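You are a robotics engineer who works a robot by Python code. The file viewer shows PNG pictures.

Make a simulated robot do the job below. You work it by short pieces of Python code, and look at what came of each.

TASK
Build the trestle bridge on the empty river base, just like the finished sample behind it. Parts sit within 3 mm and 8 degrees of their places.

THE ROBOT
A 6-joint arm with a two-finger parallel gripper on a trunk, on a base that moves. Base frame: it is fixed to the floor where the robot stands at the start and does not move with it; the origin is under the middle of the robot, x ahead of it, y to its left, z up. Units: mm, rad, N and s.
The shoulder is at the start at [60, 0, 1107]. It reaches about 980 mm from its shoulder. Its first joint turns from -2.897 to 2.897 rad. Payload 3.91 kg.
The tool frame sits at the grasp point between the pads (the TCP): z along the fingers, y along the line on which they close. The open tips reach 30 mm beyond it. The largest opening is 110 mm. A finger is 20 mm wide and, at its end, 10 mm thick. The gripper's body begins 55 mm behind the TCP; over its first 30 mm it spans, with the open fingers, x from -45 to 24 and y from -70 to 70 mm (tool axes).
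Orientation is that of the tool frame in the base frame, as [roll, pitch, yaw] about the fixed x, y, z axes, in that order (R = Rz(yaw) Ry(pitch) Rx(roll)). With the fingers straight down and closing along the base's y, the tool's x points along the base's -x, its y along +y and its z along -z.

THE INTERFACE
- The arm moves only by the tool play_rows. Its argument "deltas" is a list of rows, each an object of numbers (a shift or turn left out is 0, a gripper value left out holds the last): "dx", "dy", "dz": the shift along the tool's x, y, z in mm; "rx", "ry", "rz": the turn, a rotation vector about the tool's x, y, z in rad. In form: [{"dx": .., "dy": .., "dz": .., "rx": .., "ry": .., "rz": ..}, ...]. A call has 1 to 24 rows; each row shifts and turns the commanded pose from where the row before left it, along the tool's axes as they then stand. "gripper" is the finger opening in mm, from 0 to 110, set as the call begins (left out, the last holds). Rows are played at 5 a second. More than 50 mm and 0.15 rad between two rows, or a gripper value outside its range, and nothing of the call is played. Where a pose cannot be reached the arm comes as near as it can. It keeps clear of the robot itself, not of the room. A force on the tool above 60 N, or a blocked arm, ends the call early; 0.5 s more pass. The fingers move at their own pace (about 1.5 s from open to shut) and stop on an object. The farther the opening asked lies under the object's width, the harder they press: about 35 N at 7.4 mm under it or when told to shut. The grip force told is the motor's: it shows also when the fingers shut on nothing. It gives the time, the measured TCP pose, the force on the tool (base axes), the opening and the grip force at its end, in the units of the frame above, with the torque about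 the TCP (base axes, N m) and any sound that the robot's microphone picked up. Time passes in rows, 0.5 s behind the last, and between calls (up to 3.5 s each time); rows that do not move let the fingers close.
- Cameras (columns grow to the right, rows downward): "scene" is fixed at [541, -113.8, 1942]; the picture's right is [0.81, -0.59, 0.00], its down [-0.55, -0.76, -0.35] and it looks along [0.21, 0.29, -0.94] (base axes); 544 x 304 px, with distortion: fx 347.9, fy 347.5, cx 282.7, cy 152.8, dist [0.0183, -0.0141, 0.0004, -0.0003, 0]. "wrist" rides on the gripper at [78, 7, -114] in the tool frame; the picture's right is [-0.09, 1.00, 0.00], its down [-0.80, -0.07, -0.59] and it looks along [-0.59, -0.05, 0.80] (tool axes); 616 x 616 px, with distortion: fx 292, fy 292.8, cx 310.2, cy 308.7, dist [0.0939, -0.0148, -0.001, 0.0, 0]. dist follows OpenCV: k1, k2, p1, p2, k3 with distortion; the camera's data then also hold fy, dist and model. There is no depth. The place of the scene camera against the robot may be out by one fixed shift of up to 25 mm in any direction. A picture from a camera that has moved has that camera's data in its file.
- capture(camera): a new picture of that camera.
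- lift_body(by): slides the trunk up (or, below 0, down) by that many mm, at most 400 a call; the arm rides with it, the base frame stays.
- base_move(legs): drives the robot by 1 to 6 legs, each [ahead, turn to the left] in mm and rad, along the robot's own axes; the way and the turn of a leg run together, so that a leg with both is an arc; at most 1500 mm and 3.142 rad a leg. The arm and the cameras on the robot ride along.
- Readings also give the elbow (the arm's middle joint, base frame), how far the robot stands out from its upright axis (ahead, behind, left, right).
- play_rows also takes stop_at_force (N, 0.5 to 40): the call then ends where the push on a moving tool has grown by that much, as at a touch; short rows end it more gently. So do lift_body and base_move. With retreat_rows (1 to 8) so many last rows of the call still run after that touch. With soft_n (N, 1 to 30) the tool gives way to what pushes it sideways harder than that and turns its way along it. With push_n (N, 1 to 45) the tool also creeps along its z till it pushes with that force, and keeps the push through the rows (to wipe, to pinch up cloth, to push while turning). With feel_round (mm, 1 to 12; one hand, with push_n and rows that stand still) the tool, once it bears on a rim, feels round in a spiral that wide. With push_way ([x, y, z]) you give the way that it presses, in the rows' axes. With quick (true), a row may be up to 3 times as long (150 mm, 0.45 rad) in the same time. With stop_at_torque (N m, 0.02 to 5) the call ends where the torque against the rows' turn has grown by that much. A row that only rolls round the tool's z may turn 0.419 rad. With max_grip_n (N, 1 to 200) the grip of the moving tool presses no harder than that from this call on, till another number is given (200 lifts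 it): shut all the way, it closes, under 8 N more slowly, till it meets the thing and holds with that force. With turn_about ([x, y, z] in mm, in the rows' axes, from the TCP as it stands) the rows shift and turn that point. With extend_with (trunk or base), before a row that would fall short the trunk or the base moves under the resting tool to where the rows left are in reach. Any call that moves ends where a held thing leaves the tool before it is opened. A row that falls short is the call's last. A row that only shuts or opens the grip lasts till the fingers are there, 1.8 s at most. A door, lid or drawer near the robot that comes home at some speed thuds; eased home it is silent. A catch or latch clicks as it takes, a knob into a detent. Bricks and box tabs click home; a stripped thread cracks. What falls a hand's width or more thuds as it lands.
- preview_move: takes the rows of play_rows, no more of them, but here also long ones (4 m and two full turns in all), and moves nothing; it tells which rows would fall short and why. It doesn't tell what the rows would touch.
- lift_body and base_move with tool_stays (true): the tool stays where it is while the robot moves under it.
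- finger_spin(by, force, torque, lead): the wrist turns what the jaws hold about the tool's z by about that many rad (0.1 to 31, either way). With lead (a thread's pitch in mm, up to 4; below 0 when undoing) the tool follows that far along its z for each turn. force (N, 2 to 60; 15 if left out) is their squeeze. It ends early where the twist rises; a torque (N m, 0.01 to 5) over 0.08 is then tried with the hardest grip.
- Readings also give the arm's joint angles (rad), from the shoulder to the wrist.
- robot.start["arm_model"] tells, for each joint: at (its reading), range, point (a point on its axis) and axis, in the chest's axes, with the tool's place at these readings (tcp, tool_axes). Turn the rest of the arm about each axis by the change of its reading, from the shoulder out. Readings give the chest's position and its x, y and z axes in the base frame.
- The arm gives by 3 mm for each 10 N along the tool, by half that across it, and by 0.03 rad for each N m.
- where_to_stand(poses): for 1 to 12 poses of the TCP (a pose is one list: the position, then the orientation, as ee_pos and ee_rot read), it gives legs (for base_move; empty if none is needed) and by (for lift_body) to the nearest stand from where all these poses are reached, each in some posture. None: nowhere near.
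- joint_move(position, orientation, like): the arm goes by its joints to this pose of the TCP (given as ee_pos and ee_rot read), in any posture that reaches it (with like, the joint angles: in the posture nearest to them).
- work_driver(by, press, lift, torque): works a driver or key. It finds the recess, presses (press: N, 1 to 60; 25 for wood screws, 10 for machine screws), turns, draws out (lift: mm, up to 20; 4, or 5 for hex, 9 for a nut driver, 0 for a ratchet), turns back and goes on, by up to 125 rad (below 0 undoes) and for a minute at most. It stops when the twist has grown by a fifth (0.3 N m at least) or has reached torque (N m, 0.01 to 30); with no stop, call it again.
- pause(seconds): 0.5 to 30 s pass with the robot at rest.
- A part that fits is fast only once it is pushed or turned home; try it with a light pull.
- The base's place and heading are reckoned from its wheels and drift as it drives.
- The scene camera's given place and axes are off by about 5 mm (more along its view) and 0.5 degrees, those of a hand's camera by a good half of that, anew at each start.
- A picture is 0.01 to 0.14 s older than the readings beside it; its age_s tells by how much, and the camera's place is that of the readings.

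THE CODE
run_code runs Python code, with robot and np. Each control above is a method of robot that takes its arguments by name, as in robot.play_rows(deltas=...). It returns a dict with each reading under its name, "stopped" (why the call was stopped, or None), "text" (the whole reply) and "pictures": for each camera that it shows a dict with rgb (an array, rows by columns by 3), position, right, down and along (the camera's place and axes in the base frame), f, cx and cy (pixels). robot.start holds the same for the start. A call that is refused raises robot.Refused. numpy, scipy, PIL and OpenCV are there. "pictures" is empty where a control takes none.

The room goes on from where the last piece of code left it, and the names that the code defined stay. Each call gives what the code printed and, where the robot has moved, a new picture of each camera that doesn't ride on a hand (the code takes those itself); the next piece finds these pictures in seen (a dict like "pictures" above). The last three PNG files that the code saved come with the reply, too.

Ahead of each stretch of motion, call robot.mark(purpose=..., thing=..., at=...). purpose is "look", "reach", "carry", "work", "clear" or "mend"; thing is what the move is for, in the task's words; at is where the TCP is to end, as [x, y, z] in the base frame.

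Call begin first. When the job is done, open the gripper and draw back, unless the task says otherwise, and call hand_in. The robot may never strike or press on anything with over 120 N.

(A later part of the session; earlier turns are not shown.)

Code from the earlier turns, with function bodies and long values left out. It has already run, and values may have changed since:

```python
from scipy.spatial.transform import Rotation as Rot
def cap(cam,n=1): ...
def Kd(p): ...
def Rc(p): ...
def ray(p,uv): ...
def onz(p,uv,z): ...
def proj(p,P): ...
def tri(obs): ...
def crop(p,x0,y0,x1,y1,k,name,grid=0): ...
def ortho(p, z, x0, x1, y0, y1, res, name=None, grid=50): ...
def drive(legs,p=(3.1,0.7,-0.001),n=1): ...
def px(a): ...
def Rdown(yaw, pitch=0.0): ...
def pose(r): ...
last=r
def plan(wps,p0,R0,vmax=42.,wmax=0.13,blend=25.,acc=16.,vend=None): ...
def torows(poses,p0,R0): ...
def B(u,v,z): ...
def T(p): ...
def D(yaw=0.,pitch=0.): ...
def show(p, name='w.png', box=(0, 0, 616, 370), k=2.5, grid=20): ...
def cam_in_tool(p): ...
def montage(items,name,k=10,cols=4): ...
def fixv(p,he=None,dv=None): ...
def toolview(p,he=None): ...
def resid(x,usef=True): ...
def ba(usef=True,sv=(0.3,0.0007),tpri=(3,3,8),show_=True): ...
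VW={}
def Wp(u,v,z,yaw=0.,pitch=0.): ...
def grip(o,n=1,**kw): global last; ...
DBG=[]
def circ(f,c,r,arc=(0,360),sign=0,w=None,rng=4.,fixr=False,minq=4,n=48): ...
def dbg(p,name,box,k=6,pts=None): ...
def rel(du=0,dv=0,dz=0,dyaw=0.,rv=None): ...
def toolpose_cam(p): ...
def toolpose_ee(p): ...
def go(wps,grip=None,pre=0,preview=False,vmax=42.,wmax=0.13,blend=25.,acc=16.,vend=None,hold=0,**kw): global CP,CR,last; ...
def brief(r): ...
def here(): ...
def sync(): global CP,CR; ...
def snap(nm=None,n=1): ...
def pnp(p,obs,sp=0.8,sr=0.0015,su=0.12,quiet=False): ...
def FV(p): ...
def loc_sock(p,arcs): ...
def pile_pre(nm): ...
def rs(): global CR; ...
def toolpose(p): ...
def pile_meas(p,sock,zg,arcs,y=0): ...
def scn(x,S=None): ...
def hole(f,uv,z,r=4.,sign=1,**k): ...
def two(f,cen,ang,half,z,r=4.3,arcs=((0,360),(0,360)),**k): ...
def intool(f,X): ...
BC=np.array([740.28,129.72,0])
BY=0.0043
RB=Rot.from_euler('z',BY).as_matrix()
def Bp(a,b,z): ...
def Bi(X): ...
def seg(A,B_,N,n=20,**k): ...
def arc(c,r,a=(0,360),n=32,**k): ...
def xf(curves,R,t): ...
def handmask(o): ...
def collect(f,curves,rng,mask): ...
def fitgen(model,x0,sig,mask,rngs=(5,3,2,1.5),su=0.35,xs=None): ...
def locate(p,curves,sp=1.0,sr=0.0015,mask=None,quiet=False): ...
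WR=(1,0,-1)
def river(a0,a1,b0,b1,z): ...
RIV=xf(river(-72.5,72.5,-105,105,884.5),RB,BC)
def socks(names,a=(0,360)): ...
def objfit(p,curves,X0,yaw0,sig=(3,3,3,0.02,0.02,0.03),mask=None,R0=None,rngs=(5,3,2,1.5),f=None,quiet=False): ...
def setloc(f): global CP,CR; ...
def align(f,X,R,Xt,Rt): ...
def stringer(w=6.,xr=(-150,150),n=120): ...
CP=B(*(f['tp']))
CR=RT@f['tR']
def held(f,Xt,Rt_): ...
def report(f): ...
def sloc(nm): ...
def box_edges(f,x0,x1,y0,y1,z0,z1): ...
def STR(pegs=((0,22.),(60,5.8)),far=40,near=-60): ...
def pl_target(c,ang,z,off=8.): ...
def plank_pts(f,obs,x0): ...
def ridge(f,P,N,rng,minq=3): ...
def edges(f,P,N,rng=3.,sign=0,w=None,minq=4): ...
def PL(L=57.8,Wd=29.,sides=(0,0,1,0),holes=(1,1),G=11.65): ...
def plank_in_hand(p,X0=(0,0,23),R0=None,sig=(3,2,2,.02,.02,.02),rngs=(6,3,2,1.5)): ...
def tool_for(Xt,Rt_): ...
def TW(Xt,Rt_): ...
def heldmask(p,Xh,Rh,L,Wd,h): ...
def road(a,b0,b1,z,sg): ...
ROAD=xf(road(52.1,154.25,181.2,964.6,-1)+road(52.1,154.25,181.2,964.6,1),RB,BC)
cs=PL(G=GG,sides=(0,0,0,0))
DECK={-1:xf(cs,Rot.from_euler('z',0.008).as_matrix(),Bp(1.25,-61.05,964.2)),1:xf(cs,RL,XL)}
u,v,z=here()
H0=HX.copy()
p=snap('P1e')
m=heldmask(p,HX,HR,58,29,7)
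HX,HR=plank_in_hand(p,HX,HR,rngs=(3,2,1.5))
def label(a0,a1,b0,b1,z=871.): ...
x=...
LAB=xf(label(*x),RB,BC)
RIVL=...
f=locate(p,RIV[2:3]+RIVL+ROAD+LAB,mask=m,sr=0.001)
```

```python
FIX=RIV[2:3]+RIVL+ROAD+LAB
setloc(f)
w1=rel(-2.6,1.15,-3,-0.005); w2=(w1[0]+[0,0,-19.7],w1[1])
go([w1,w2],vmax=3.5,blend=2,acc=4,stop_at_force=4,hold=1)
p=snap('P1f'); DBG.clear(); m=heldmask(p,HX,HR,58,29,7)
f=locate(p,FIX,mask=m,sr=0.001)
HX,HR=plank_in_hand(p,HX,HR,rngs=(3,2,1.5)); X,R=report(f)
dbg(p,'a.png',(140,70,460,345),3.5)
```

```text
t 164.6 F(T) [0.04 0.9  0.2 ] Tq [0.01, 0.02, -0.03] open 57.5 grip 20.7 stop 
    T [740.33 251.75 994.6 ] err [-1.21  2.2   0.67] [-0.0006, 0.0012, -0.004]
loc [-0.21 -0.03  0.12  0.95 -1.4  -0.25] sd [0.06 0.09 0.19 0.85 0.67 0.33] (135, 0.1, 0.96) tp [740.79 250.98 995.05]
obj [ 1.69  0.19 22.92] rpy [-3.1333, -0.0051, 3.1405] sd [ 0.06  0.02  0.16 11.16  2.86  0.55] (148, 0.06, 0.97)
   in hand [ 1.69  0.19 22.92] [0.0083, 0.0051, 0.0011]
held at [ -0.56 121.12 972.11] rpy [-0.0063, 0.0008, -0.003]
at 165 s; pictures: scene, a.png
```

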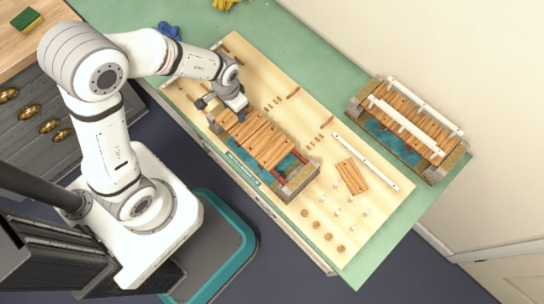

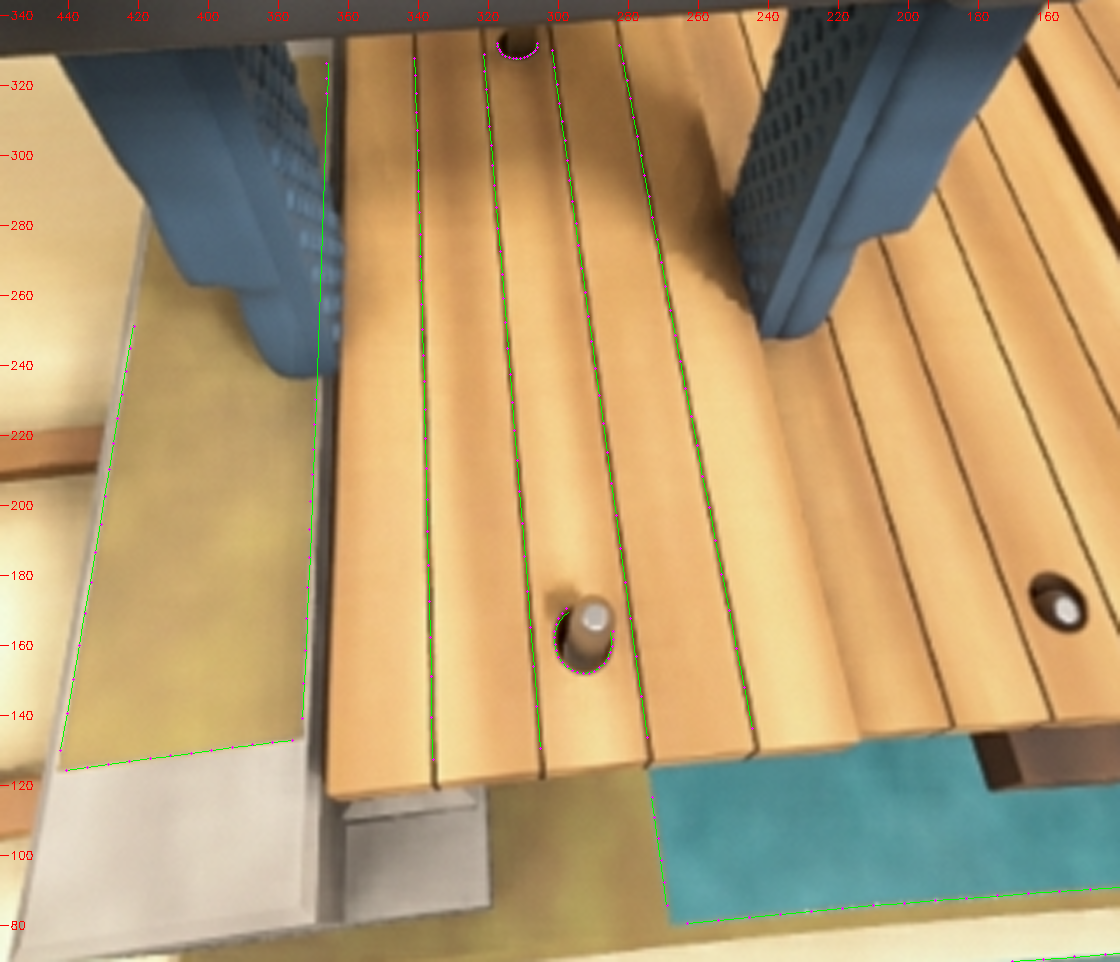

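```python
robot.mark(purpose='clear',thing='fourth deck plank',at=CP.tolist())
grip(68,1)
p=snap('P1g'); DBG.clear()
f=locate(p,FIX,sr=0.001)
XC,RC=objfit(p,cs,Bp(-0.3,120.8,964.3),BY,sig=(1,1,3,.02,.02,.01),rngs=(4,3,2,1.5)); print(Bi(XC)); DBG.clear()
assert abs(XC[2]-964.3)<1
setloc(f); u,v,z=here()
robot.mark(purpose='reach',thing='fifth deck plank',at=B(880.6,-135.9,899).tolist())
go([Wp(u,v,1025),Wp(800,100,1030,0.45),Wp(868,-100,1015,1.15),Wp(880.6,-135.9,975,1.26),Wp(880.6,-135.9,911,1.26)],grip=68,blend=18,vend=7,hold=2)
p=snap('P5a'); DBG.clear(); HX,HR=plank_in_hand(p,(0,0,33),sig=(4,4,4,.01,.01,.03),rngs=(7,4,2,1.5)); dbg(p,'a.png',(0,0,616,370),2.5)
```

```text
t 165.4 F(T) [ 0.07 -0.21  0.9 ] Tq [-0.03, -0.01, 0.02] open 68.2 grip 0.0 stop 
    ['mean force: [-0.38, 0.1, -0.16]']
loc [-0.33  0.01  0.2   0.99 -1.66 -0.27] sd [0.05 0.06 0.13 0.71 0.6  0.32] (145, 0.08, 0.99) tp [740.69 251.02 995.13]
obj [739.12 250.62 964.59] rpy [0.0039, -0.0003, 0.0001] sd [ 0.06  0.02  0.18 11.63  3.12  0.55] (170, 0.07, 0.9)
[ -0.64 120.9  964.59]
t 169.6 F(T) [-0.89  0.75  0.6 ] Tq [-0.03, -0.03, -0.01] open 68.2 grip 0.1 stop 
    ['mean force: [-0.02, 0.09, -0.06]']
    T [ 882.1  -134.67  909.8 ] err [ 1.5   1.23 -1.2 ] [0.002, 0.0031, 0.0016]
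obj [ 1.21  1.53 31.03] rpy [3.1402, -0.0023, -3.138] sd [0.06 0.02 0.16 8.32 2.45 0.49] (180, 0.07, 0.99)
   in hand [ 1.21  1.53 31.03] [-0.0014, 0.0023, -0.0036]
at 170 s; pictures: scene, a.png
```

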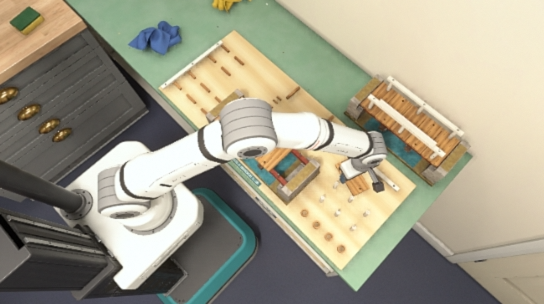

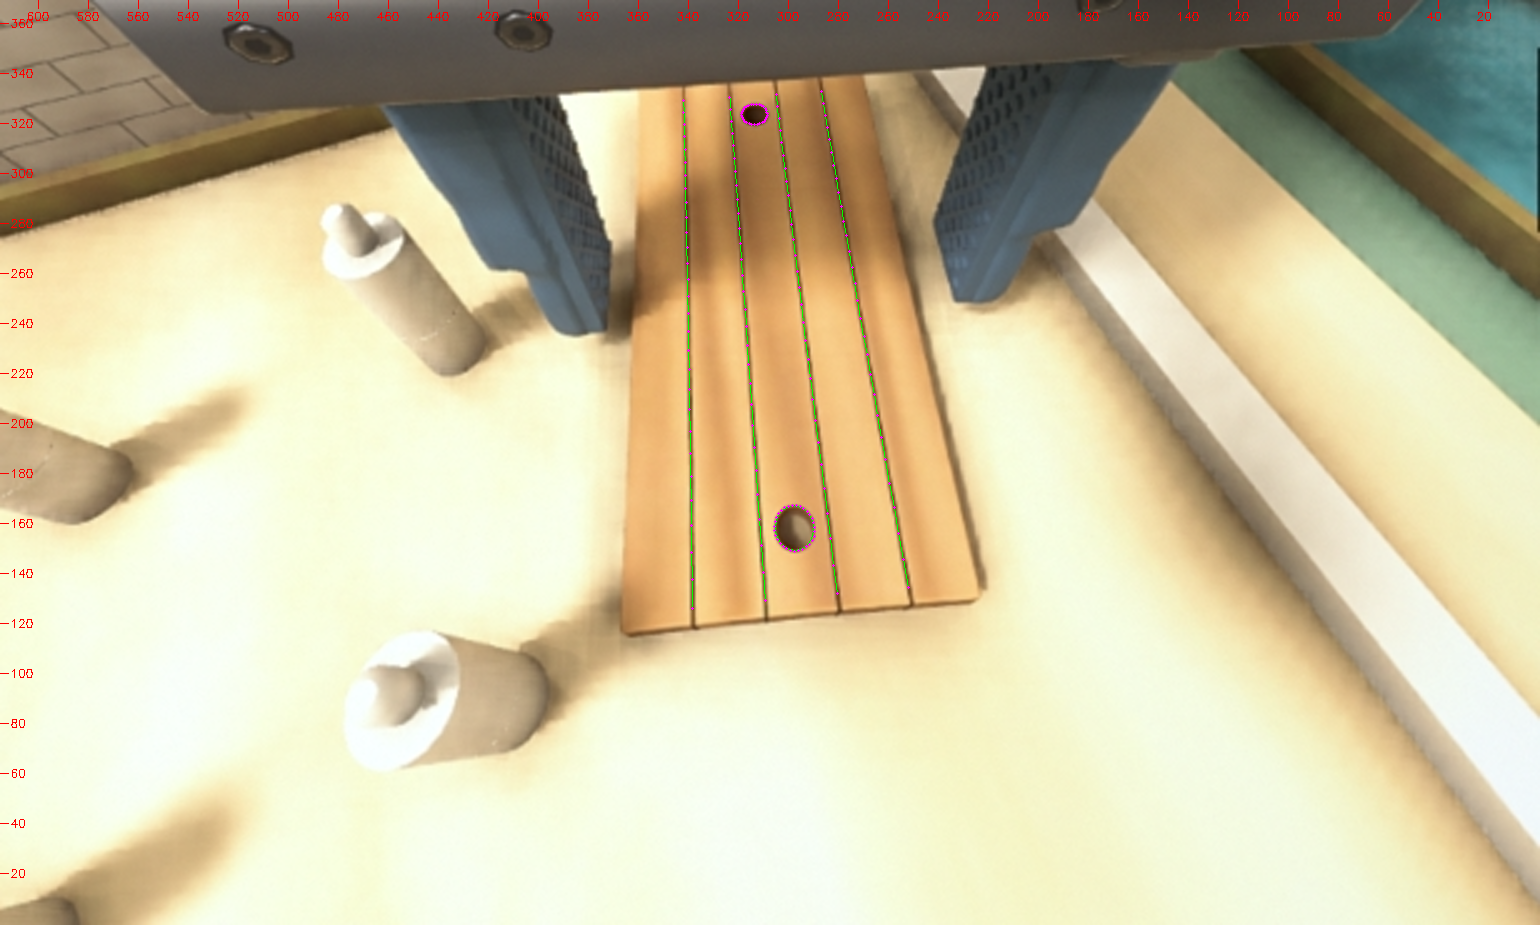

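```python
f=fixv(p); setloc(f)
go([(CP+CR@[0.8,1.2,3],CR),(CP+CR@[0.8,1.2,12],CR)],vmax=3,acc=4,blend=1,stop_at_force=2.5,hold=1)
grip(52,1)
p=snap('P5c'); DBG.clear(); HX,HR=plank_in_hand(p,(0,0,21),HR,rngs=(5,3,2,1.5))
assert HX[2]<23 and last['grasp_force']>12
f=fixv(p); setloc(f); u,v,z=here()
robot.mark(purpose='carry',thing='fifth deck plank onto the right long pegs',at=TW(Bp(0.2,-120,972),RB)[0].tolist())
go([Wp(u,v,975,1.26),Wp(u-20,v+20,1025,1.0),TW(Bp(35,-150,1010),Rot.from_euler('z',0.25).as_matrix()),TW(Bp(0.2,-120,1010),RB),TW(Bp(0.2,-120,994),RB)],vmax=34,acc=11,wmax=0.12,blend=16,vend=6,hold=2)
p=snap('P5d'); DBG.clear(); m=heldmask(p,HX,HR,58,29,7)
f=locate(p,FIX,mask=m,sr=0.001)
HX,HR=plank_in_hand(p,HX,HR,rngs=(3,2,1.5)); X,R=report(f)
for k_,c in((0,Bp(0.6,-0.8,964.3)),(-1,Bp(1.2,-61,964.3))):
    print(k_,Bi(objfit(p,cs,c,BY,sig=(1,1,.2,.002,.002,.01),rngs=(3,2,1.5),mask=m)[0]))
dbg(p,'a.png',(0,0,616,370),2.5)
```

```text
t 171.4 F(T) [-0.35  0.36  0.7 ] Tq [-0.02, -0.01, -0.01] open 68.2 grip 0.1 stop stopped in row 6: the force on the tool changed by as much as was aske
    T [ 881.41 -135.17  899.5 ] err [ 0.25  0.44 -0.  ] [0.0002, -0.0007, -0.0007]
t 172.4 F(T) [ 0.58 -0.8   2.  ] Tq [-0.02, -0.03, -0.04] open 57.6 grip 20.2 stop 
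    ['mean force: [0.26, -0.05, 0.46]']
obj [-0.09  0.19 20.72] rpy [3.1374, -0.0041, 3.1415] sd [ 0.07  0.02  0.21 12.11  5.73  0.7 ] (136, 0.07, 0.98)
   in hand [-0.09  0.19 20.72] [-0.0042, 0.0041, 0.0001]
t 174.4 F(T) [-0.97 -0.35  0.6 ] Tq [-0.02, 0.0, 0.05] open 51.5 grip 0.1 stop stopped in row 8: the held thing left the tool; the commanded pose is 
    T [ 854.95 -108.67 1026.  ] err [0. 0. 0.] [0.0, 0.0, 0.0]
loc [ 0.81 -0.94  1.22  0.27  0.39 -0.45] sd [0.12 0.33 0.48 0.99 0.95 0.89] (57, 0.09, 0.96) tp [ 855.89 -110.34 1026.69]
obj [ 0.38  0.85 20.03] rpy [3.1371, -0.0074, 3.1349] sd [ 0.29  0.1   0.73 18.85 14.84  2.15] (19, 0.4, 0.58)
   in hand [ 0.38  0.85 20.03] [-0.0045, 0.0074, 0.0068]
held at [ 113.69 -240.39 1006.66] rpy [-0.0063, 0.0082, 0.9478]
obj [740.87 130.39 964.41] rpy [0.0002, -0.0002, 0.0067] sd [1.   0.35 0.19 1.94 1.99 9.48] (12, 0.07, 1.0)
0 [  0.6    0.67 964.41]
obj [741.73  70.46 964.4 ] rpy [0.0002, -0.0003, 0.0094] sd [1.   0.26 0.19 1.79 1.95 5.61] (36, 0.04, 1.0)
-1 [  1.19 -59.26 964.4 ]
at 174 s; pictures: scene, a.png
```

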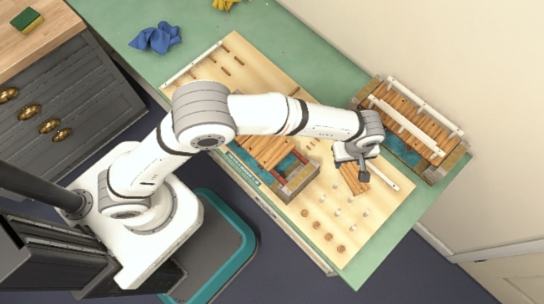

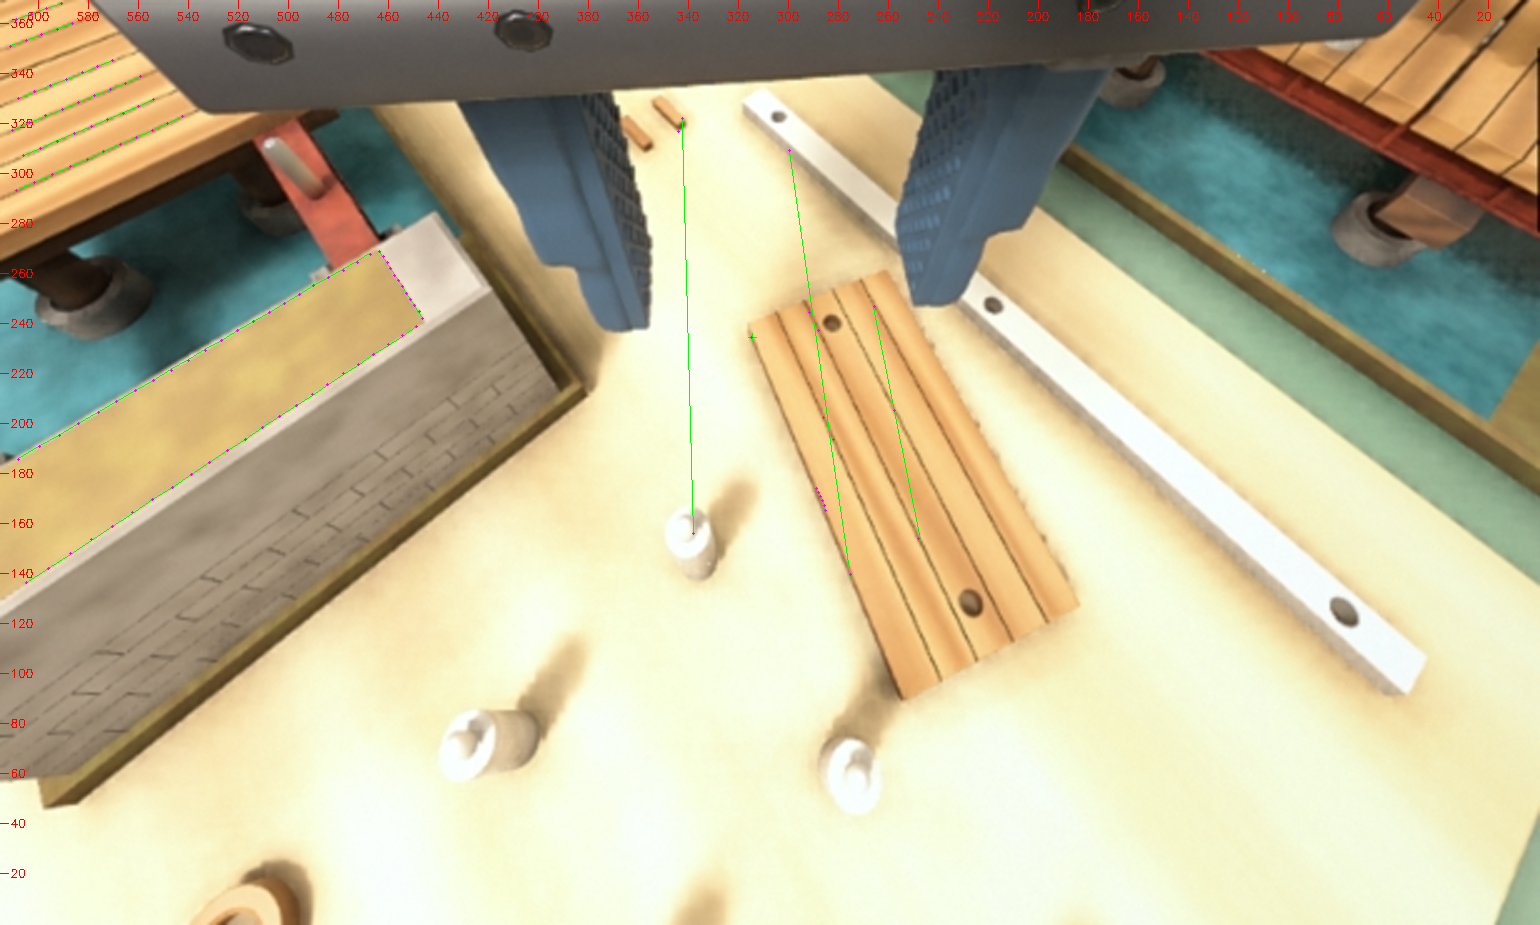

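```python
print(last['text'])
DBG.clear(); p=VW['P5d']; f=locate(p,ROAD,sr=0.001)
a=hole(f,(226.7,128),878,3.3); b=hole(f,(282.3,240),878,3.3); print(a,b,np.linalg.norm(a[:2]-b[:2]))
X5,R5=objfit(p,cs,list((a[:2]+b[:2])/2)+[878],np.arctan2(*(b[:2]-a[:2])[::-1]),sig=(2,2,2,.02,.02,.02),rngs=(3,2,1.5))
g=fixv(VW['P5c']); print('was',g['tp'],np.arctan2(-g['tR'][1,0],-g['tR'][0,0]))
print([hole(f,uv,878,3.4) for uv in((304,322.5),(218,247.3),(77.5,124.5))])
DBG.clear()
for vn in('P4b','P4e','P3c','P2c','P1c','P5c'):
    r_=VW[vn]['r']; print(vn,r_['opening'],r_['grasp_force'],r_['wrist_force'],r_['wrist_torque'],r_['joint angles'])
montage([(VW[v],c,45) for v in('P5c','P2c') for c in((370,262),(240,270))],'a.png',8,2)
```

```text
clock: 174.4
ee_pos: [861.4, 27.2, 1026.0]
ee_rot: [-3.138, -0.002, -2.037]
wrist_force: [-0.9, -0.5, 0.6]
wrist_torque: [-0.02, 0.0, 0.05]
opening: 51.5
grasp_force: 0.1
joint angles: [0.62, 0.599, 0.0, 1.595, -0.002, 0.946, -1.531]
elbow: [567.2, 157.3, 1413.6]
joints allow a turn about the tool's z of: [4.538, -1.396]
trunk travel left (down, up): [-532.0, 78.0]
robot x, y, heading: [278.8, 256.4, 0.193]
stands out: [591.0, 260.0, 270.0, 419.0]
chest position: [274.3, 256.6, 1107.2]
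chest axes: [[0.9818, 0.19, 0.0], [-0.19, 0.9818, -0.0003], [0.0, 0.0003, 1.0]]
stopped in row 8: the held thing left the tool; the commanded pose is now the measured one
loc [ 0.81 -0.94  1.22  0.27  0.39 -0.45] sd [0.12 0.33 0.48 0.99 0.95 0.89] (57, 0.09, 0.96) tp [ 855.89 -110.34 1026.69]
[ 870.67 -182.97  878.      3.43    0.04    1.  ] [899.45 -94.8  878.     3.28   0.05   1.  ] 92.75326021320186
obj [ 884.46 -139.11  880.4 ] rpy [-0.0025, 0.0051, 1.2539] sd [ 0.14  0.06  0.54  8.32 12.45  2.8 ] (184, 0.06, 0.99)
was [ 881.28 -135.65  899.36] 1.2620889787253262
[array([949.86,  -7.35, 878.  ,   3.19,   0.06,   1.  ]), array([ 950.81, -128.87,  878.  ,    3.36,    0.05,    1.  ]), array([ 951.73, -250.61,  878.  ,    3.45,    0.02,    1.  ])]
P4b 57.1 34.7 [-0.3, 0.3, 1.9] [0.02, 0.09, -0.02] [0.173, 0.693, 0.0, 1.836, -0.003, 0.609, -0.229]
P4e 57.6 20.7 [0.5, -0.5, 0.4] [-0.01, 0.0, -0.02] [0.265, 0.684, 0.0, 1.855, -0.068, 0.733, -0.26]
P3c 57.6 20.6 [-0.7, 0.2, -0.2] [0.0, -0.03, -0.03] [-0.096, 0.688, 0.0, 1.85, -0.215, 0.634, 0.133]
P2c 57.1 20.8 [0.1, 0.2, 0.9] [0.01, 0.02, 0.01] [-0.199, 0.77, 0.0, 1.691, 0.0, 0.684, 0.421]
P1c 57.5 21.2 [-0.1, 0.0, 1.6] [-0.02, 0.01, 0.02] [-0.407, 0.777, 0.0, 1.637, -0.005, 0.728, 1.358]
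P5c 57.6 20.2 [0.7, -0.7, 2.0] [-0.02, -0.03, -0.04] [0.632, 0.86, 0.0, 1.496, -0.002, 0.787, -1.861]
at 174 s; pictures: a.png
```

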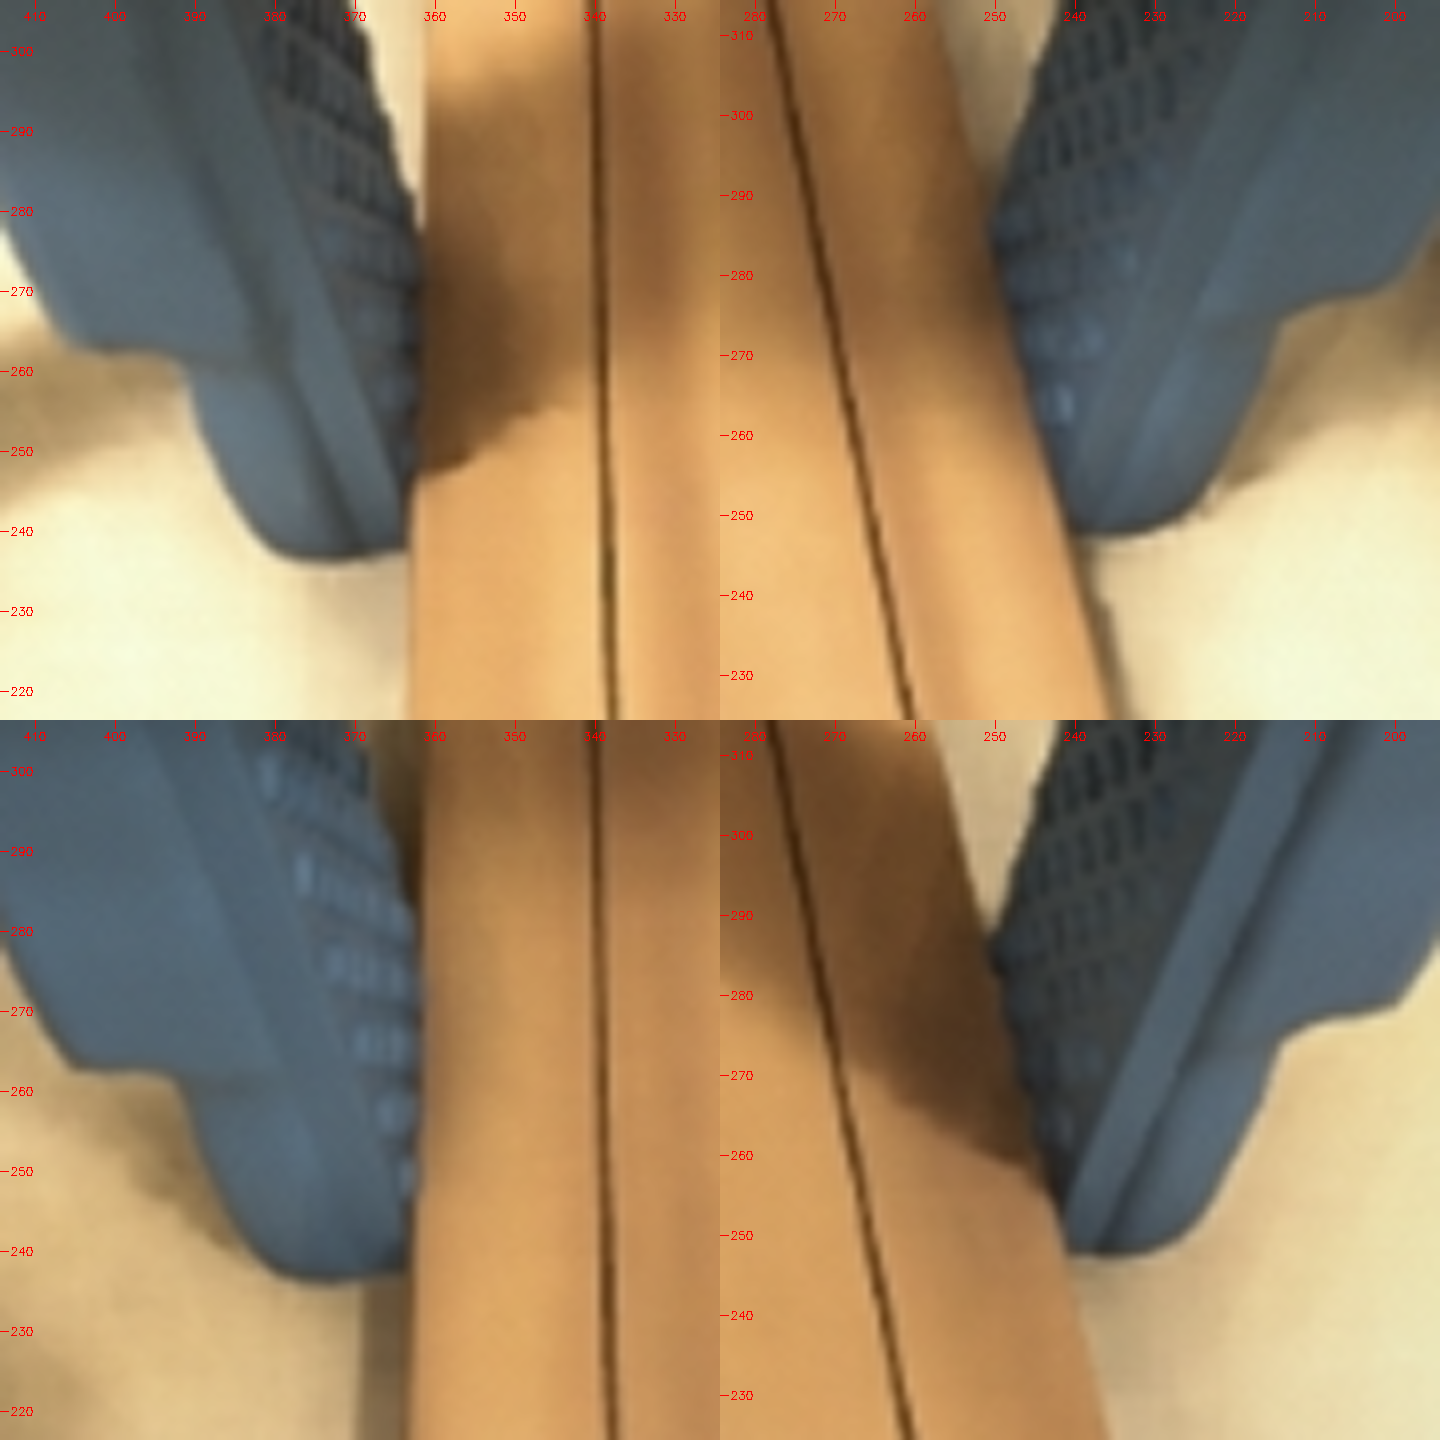

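```python
setloc(f)
robot.mark(purpose='mend',thing='fifth deck plank, which slipped',at=B(883,-139,899).tolist())
go([Wp(883,-139,965,1.254),Wp(883,-139,911,1.254)],grip=68,blend=18,vend=7,hold=2)
p=snap('P5e'); DBG.clear(); HX,HR=plank_in_hand(p,(0,0,33),sig=(4,4,4,.01,.01,.03),rngs=(7,4,2,1.5)); dbg(p,'a.png',(0,0,616,370),2.5)
```

```text
t 176.4 F(T) [ 0.88  0.47 -0.1 ] Tq [0.02, 0.02, -0.02] open 67.3 grip 0.0 stop 
    ['mean force: [0.21, -0.16, -0.21]']
    T [ 881.92 -138.99  910.3 ] err [-1.08  0.01 -0.7 ] [0.0018, 0.0021, -0.0034]
obj [-1.11 -1.61 31.  ] rpy [3.1407, -0.0027, 3.1407] sd [0.07 0.02 0.17 8.3  2.51 0.53] (176, 0.06, 0.99)
   in hand [-1.11 -1.61 31.  ] [-0.0009, 0.0027, 0.0009]
at 176 s; pictures: scene, a.png
```

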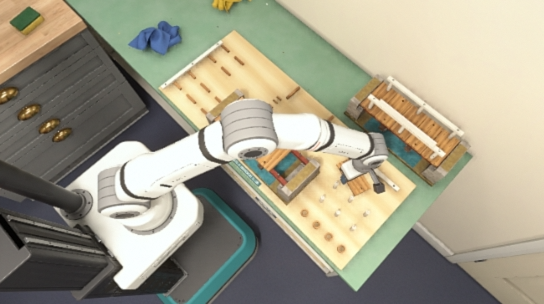

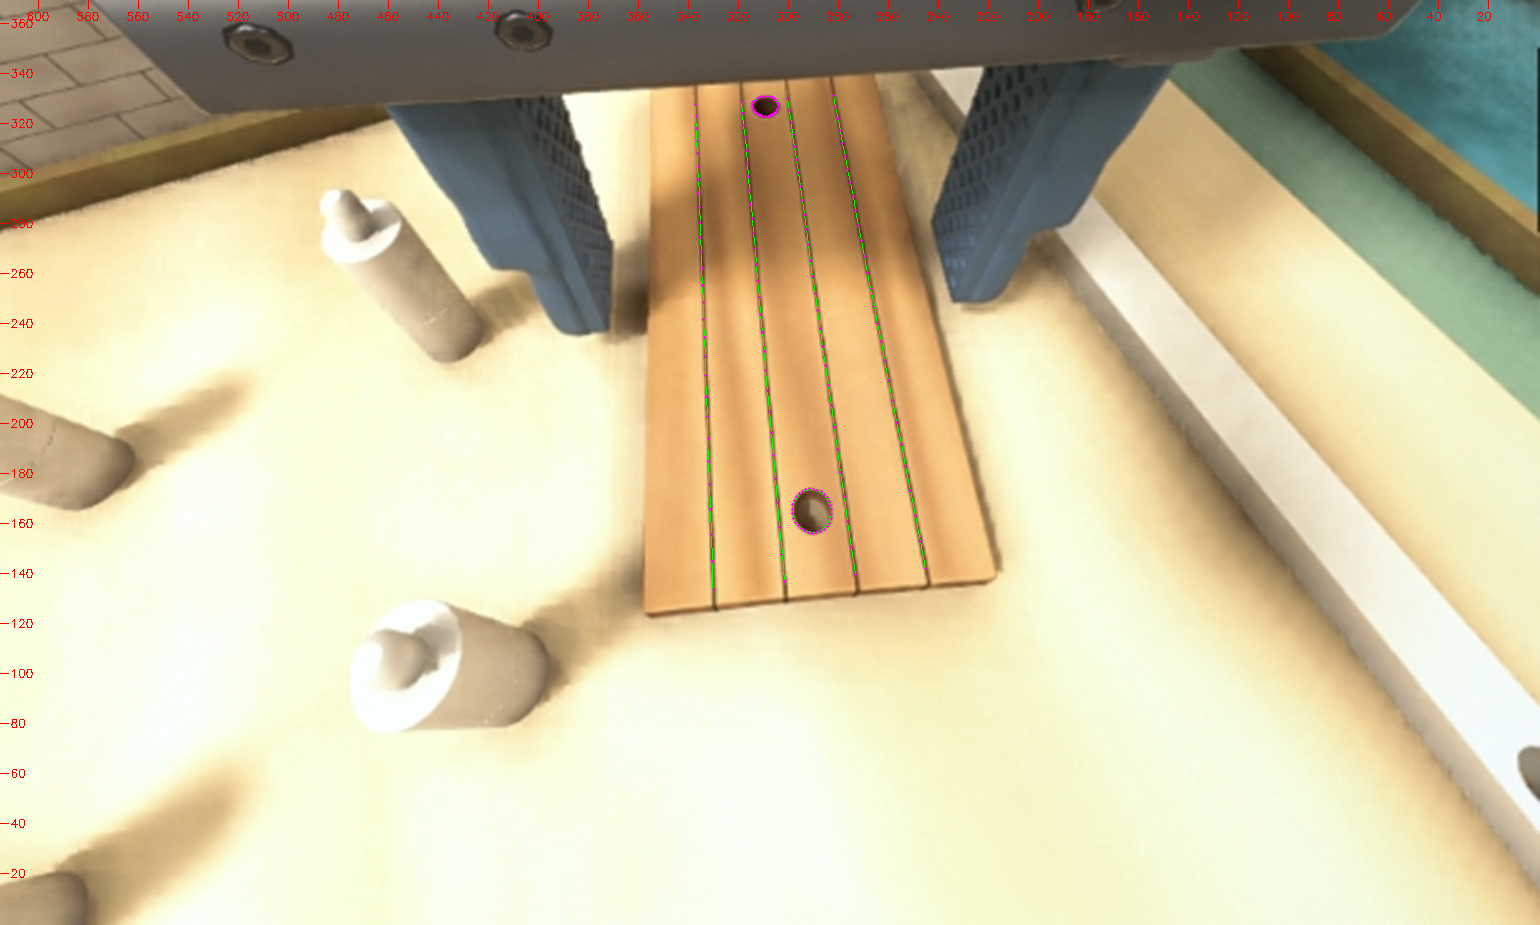

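```python
f=fixv(p); setloc(f)
go([(CP+CR@[-1.1,-1.7,3],CR),(CP+CR@[-1.1,-1.7,10.2],CR)],vmax=3,acc=4,blend=1,stop_at_force=2.5,hold=1)
grip(51,1)
p=snap('P5f'); DBG.clear(); HX,HR=plank_in_hand(p,(0,0,21),HR,rngs=(5,3,2,1.5))
assert HX[2]<23 and last['grasp_force']>12
f=fixv(p); setloc(f); u,v,z=here(); H0=HX.copy()
robot.mark(purpose='carry',thing='fifth deck plank onto the right long pegs',at=TW(Bp(0.2,-120,972),RB)[0].tolist())
go([Wp(u,v,z+30,1.254)],vmax=18,acc=7,hold=2)
p=snap('P5g'); DBG.clear(); HX,HR=plank_in_hand(p,HX,HR,rngs=(5,3,2,1.5))
```

```text
t 177.8 F(T) [-0.03 -0.2   0.9 ] Tq [0.03, -0.01, 0.06] open 67.3 grip 0.1 stop 
    T [ 885.09 -137.48  898.2 ] err [ 0.58  1.01 -1.09] [-0.001, -0.0017, -0.0013]
t 178.7 F(T) [-0.43  0.47  1.3 ] Tq [-0.01, 0.0, -0.01] open 57.4 grip 27.7 stop 
    ['mean force: [-0.05, -0.01, 0.39]']
obj [ 0.73  0.2  20.75] rpy [3.1372, -0.0027, 3.1408] sd [ 0.07  0.02  0.16 11.75  2.79  0.61] (143, 0.07, 0.99)
   in hand [ 0.73  0.2  20.75] [-0.0044, 0.0027, 0.0008]
t 180.0 F(T) [-0.23 -0.17 -0.1 ] Tq [0.03, -0.02, -0.01] open 57.4 grip 27.4 stop 
    ['mean force: [-0.4, 0.53, -0.25]']
    T [ 884.85 -138.35  931.  ] err [-0.46 -1.14  2.76] [-0.0037, -0.0015, -0.0024]
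obj [ 0.67  0.21 20.72] rpy [3.1339, 0.0, 3.1408] sd [ 0.06  0.02  0.16 11.74  3.3   0.61] (141, 0.08, 1.0)
   in hand [ 0.67  0.21 20.72] [-0.0077, -0.0, 0.0008]
at 180 s; pictures: scene
```

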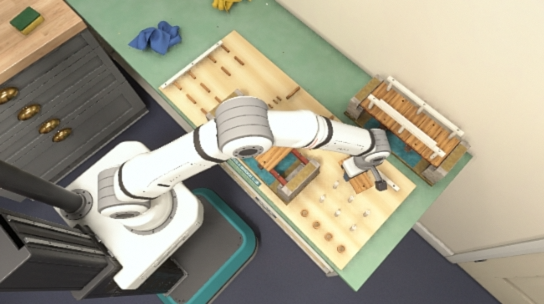

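```python
f=fixv(p); setloc(f); u,v,z=here()
go([Wp(u,v,975,1.254),Wp(u-3,v+50,1022,0.95),Wp(850,0,1030,0.4),TW(Bp(0.2,-120,1008),RB),TW(Bp(0.2,-120,994),RB)],vmax=26,acc=8,wmax=0.11,blend=16,vend=6,hold=2)
p=snap('P5h'); DBG.clear(); m=heldmask(p,HX,HR,58,29,7)
f=locate(p,FIX,mask=m,sr=0.001)
HX,HR=plank_in_hand(p,HX,HR,rngs=(3,2,1.5)); X,R=report(f)
for k_,c in((0,Bp(0.6,-0.8,964.3)),(-1,Bp(1.2,-61,964.3))):
    print(k_,Bi(objfit(p,cs,c,BY,sig=(1,1,.2,.002,.002,.01),rngs=(3,2,1.5),mask=m)[0]))
dbg(p,'a.png',(0,0,616,370),2.5)
```

```text
t 184.1 F(T) [-0.59  0.09 -0.6 ] Tq [-0.01, -0.03, 0.03] open 57.4 grip 27.4 stop 
    ['mean force: [0.13, 0.24, -0.23]']
    T [ 740.72   11.39 1015.  ] err [-0.95  2.04  0.28] [-0.0021, -0.003, 0.0001]
loc [-0.22 -0.63  0.03  0.47 -1.44 -0.99] sd [0.07 0.12 0.16 0.89 0.66 0.32] (112, 0.06, 1.0) tp [ 740.87    9.88 1014.72]
obj [ 0.69  0.21 20.66] rpy [3.1398, 0.001, 3.1404] sd [ 0.06  0.02  0.16 11.54  3.24  0.61] (141, 0.07, 1.0)
   in hand [ 0.69  0.21 20.66] [-0.0018, -0.001, 0.0012]
held at [  -0.49 -119.49  994.05] rpy [0.005, -0.0066, -0.0005]
obj [740.96 129.69 964.34] rpy [0.0001, -0.0001, 0.007] sd [0.06 0.1  0.14 1.55 1.69 1.24] (171, 0.08, 0.88)
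0 [  0.68  -0.04 964.34]
obj [741.77  69.85 964.36] rpy [0.0002, 0.0001, 0.0091] sd [0.05 0.07 0.17 1.91 1.95 1.24] (100, 0.07, 1.0)
-1 [  1.23 -59.87 964.36]
at 184 s; pictures: scene, a.png
```

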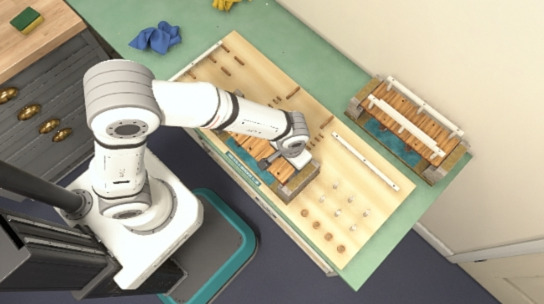

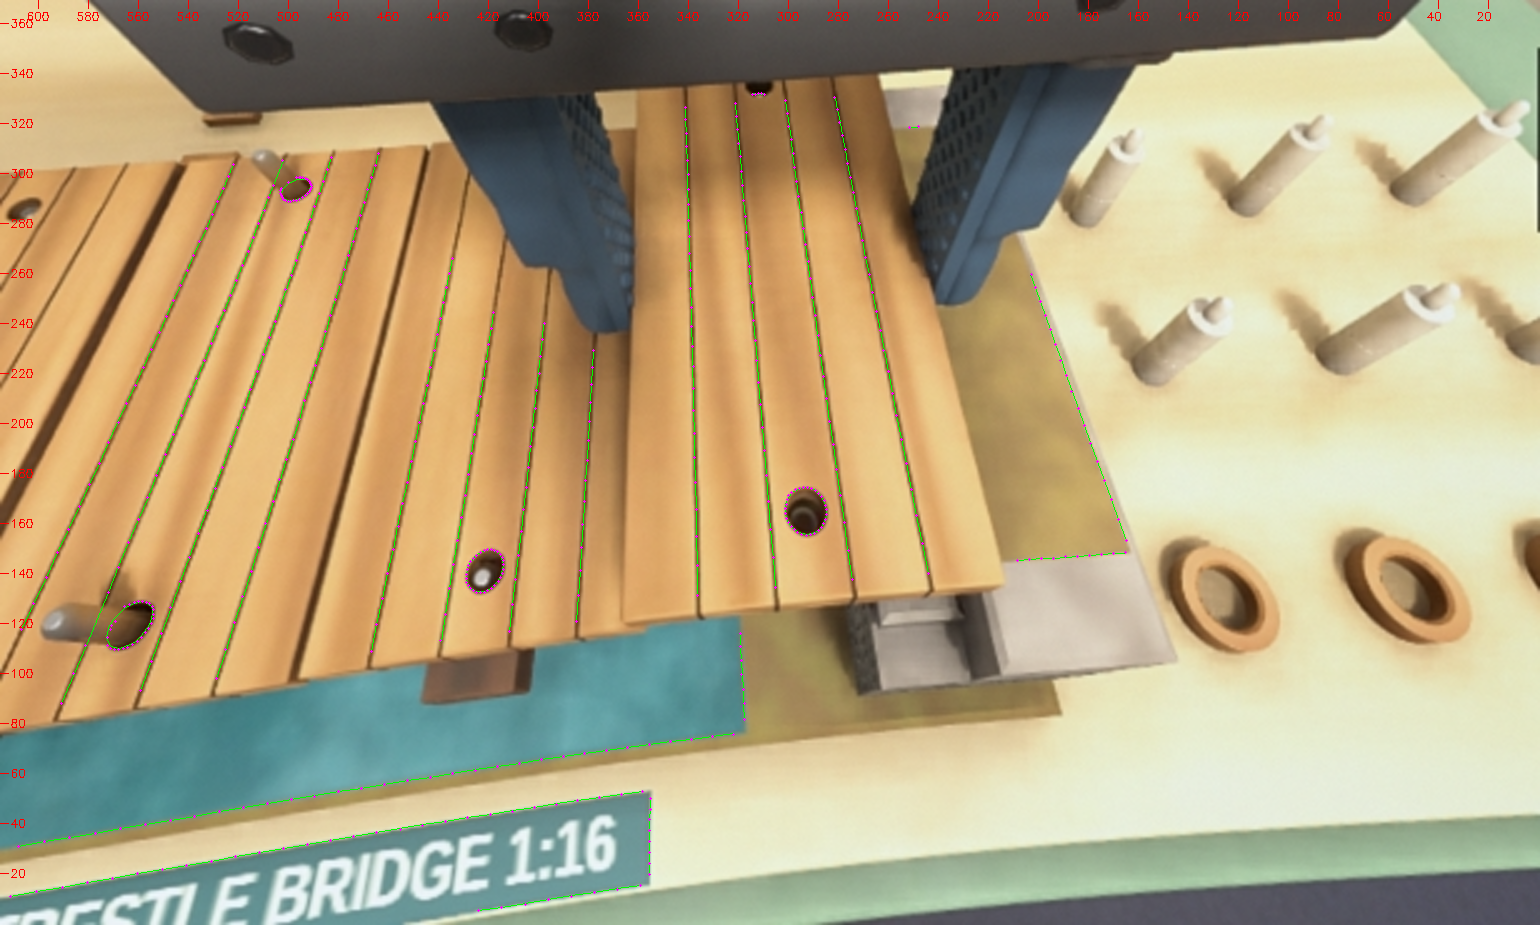

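```python
pg=Bi(onz(f,[(592.6,119.2),(510.6,307.2)],980.4)); print(pg)
tb=pg[:,1].mean()-120
assert -121<tb<-118.8
setloc(f); Xb=Bi(X)
w1=rel(0.3-Xb[0],tb-Xb[1],-3); w2=(w1[0]+[0,0,-(X[2]-972.9-3)],w1[1])
go([w1,w2],vmax=3.5,blend=2,acc=4,stop_at_force=4,hold=1)
p=snap('P5i'); DBG.clear(); m=heldmask(p,HX,HR,58,29,7)
f=locate(p,FIX,mask=m,sr=0.001)
HX,HR=plank_in_hand(p,HX,HR,rngs=(3,2,1.5)); X,R=report(f)
dbg(p,'a.png',(140,70,460,345),3.5)
```

```text
[[-46.54  -0.33 980.4 ]
 [ 45.83  -0.44 980.4 ]]
t 186.3 F(T) [0.98 0.45 0.4 ] Tq [-0.01, 0.01, 0.02] open 57.4 grip 27.3 stop stopped in row 8: the force on the tool changed by as much as was aske
    T [741.39   9.87 993.1 ] err [-0.28  0.89  0.  ] [-0.0003, 0.0016, 0.002]
loc [-0.98 -0.06  0.76 -0.15 -1.63 -1.24] sd [0.06 0.1  0.17 0.85 0.67 0.35] (110, 0.09, 0.99) tp [740.75   9.38 993.85]
obj [ 0.81  0.21 20.79] rpy [3.1369, -0.0011, 3.1406] sd [ 0.06  0.02  0.15 11.37  2.86  0.59] (133, 0.05, 0.97)
   in hand [ 0.81  0.21 20.79] [-0.0047, 0.0011, 0.001]
held at [  -0.75 -120.    973.06] rpy [0.0014, -0.0046, -0.0001]
at 186 s; pictures: scene, a.png
```

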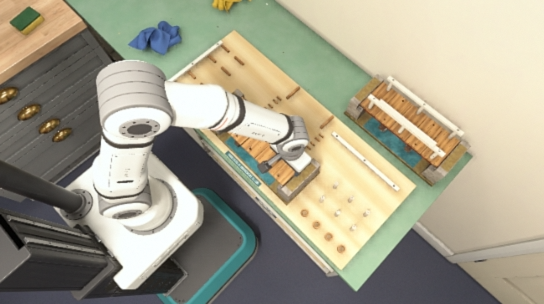

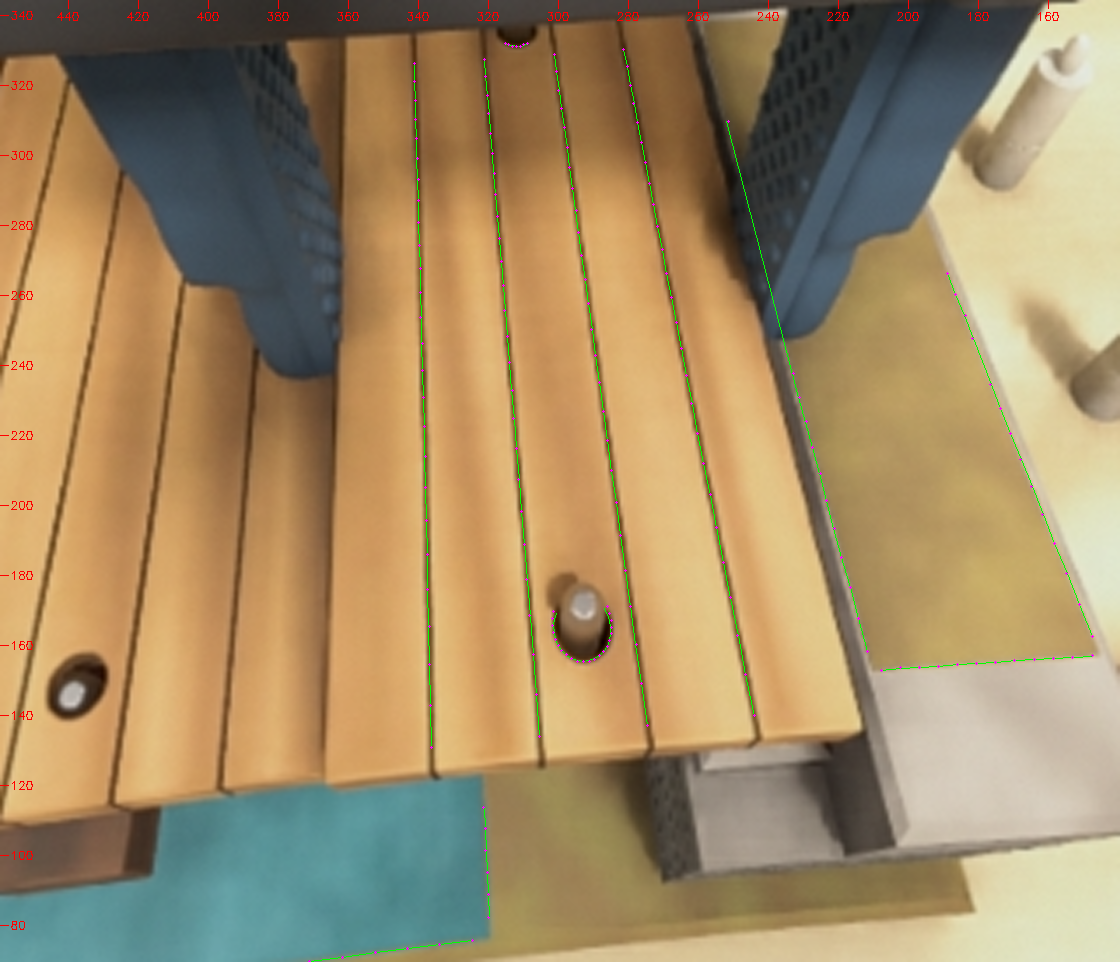

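```python
robot.mark(purpose='clear',thing='fifth deck plank',at=CP.tolist())
grip(66,1)
p=snap('P5j'); DBG.clear()
f=locate(p,FIX,sr=0.001); fs=f
XC,RC=objfit(p,cs,Bp(-0.5,-120,964.3),BY,sig=(1,1,3,.02,.02,.01),rngs=(4,3,2,1.5)); print(Bi(XC)); DBG.clear()
show(p,'a.png')
montage([(VW['P5h'],(131,243),22),(VW['P5h'],(43,249),22),(VW['P5e'],(453,103),32),(VW['sAa'],(400,232),32)],'b.png',10,2) if 0 else None
show(VW['P5e'],'b.png',(380,50,500,310),5,10)
show(VW['sAa'],'c.png',(350,150,616,270),5.5,10)
```

```text
t 187.2 F(T) [0.08 0.49 0.8 ] Tq [-0.05, 0.01, -0.02] open 66.6 grip 0.1 stop 
    ['mean force: [-0.09, 0.41, 0.78]']
loc [-0.98 -0.08  0.74 -0.16 -1.62 -1.14] sd [0.06 0.09 0.17 0.83 0.67 0.35] (117, 0.07, 0.94) tp [740.82   9.53 993.83]
obj [740.13   9.76 964.76] rpy [-0.0021, -0.001, 0.0039] sd [ 0.06  0.02  0.16 11.65  2.89  0.52] (165, 0.05, 0.94)
[  -0.66 -119.96  964.76]
at 187 s; pictures: scene, a.png, b.png, c.png
```

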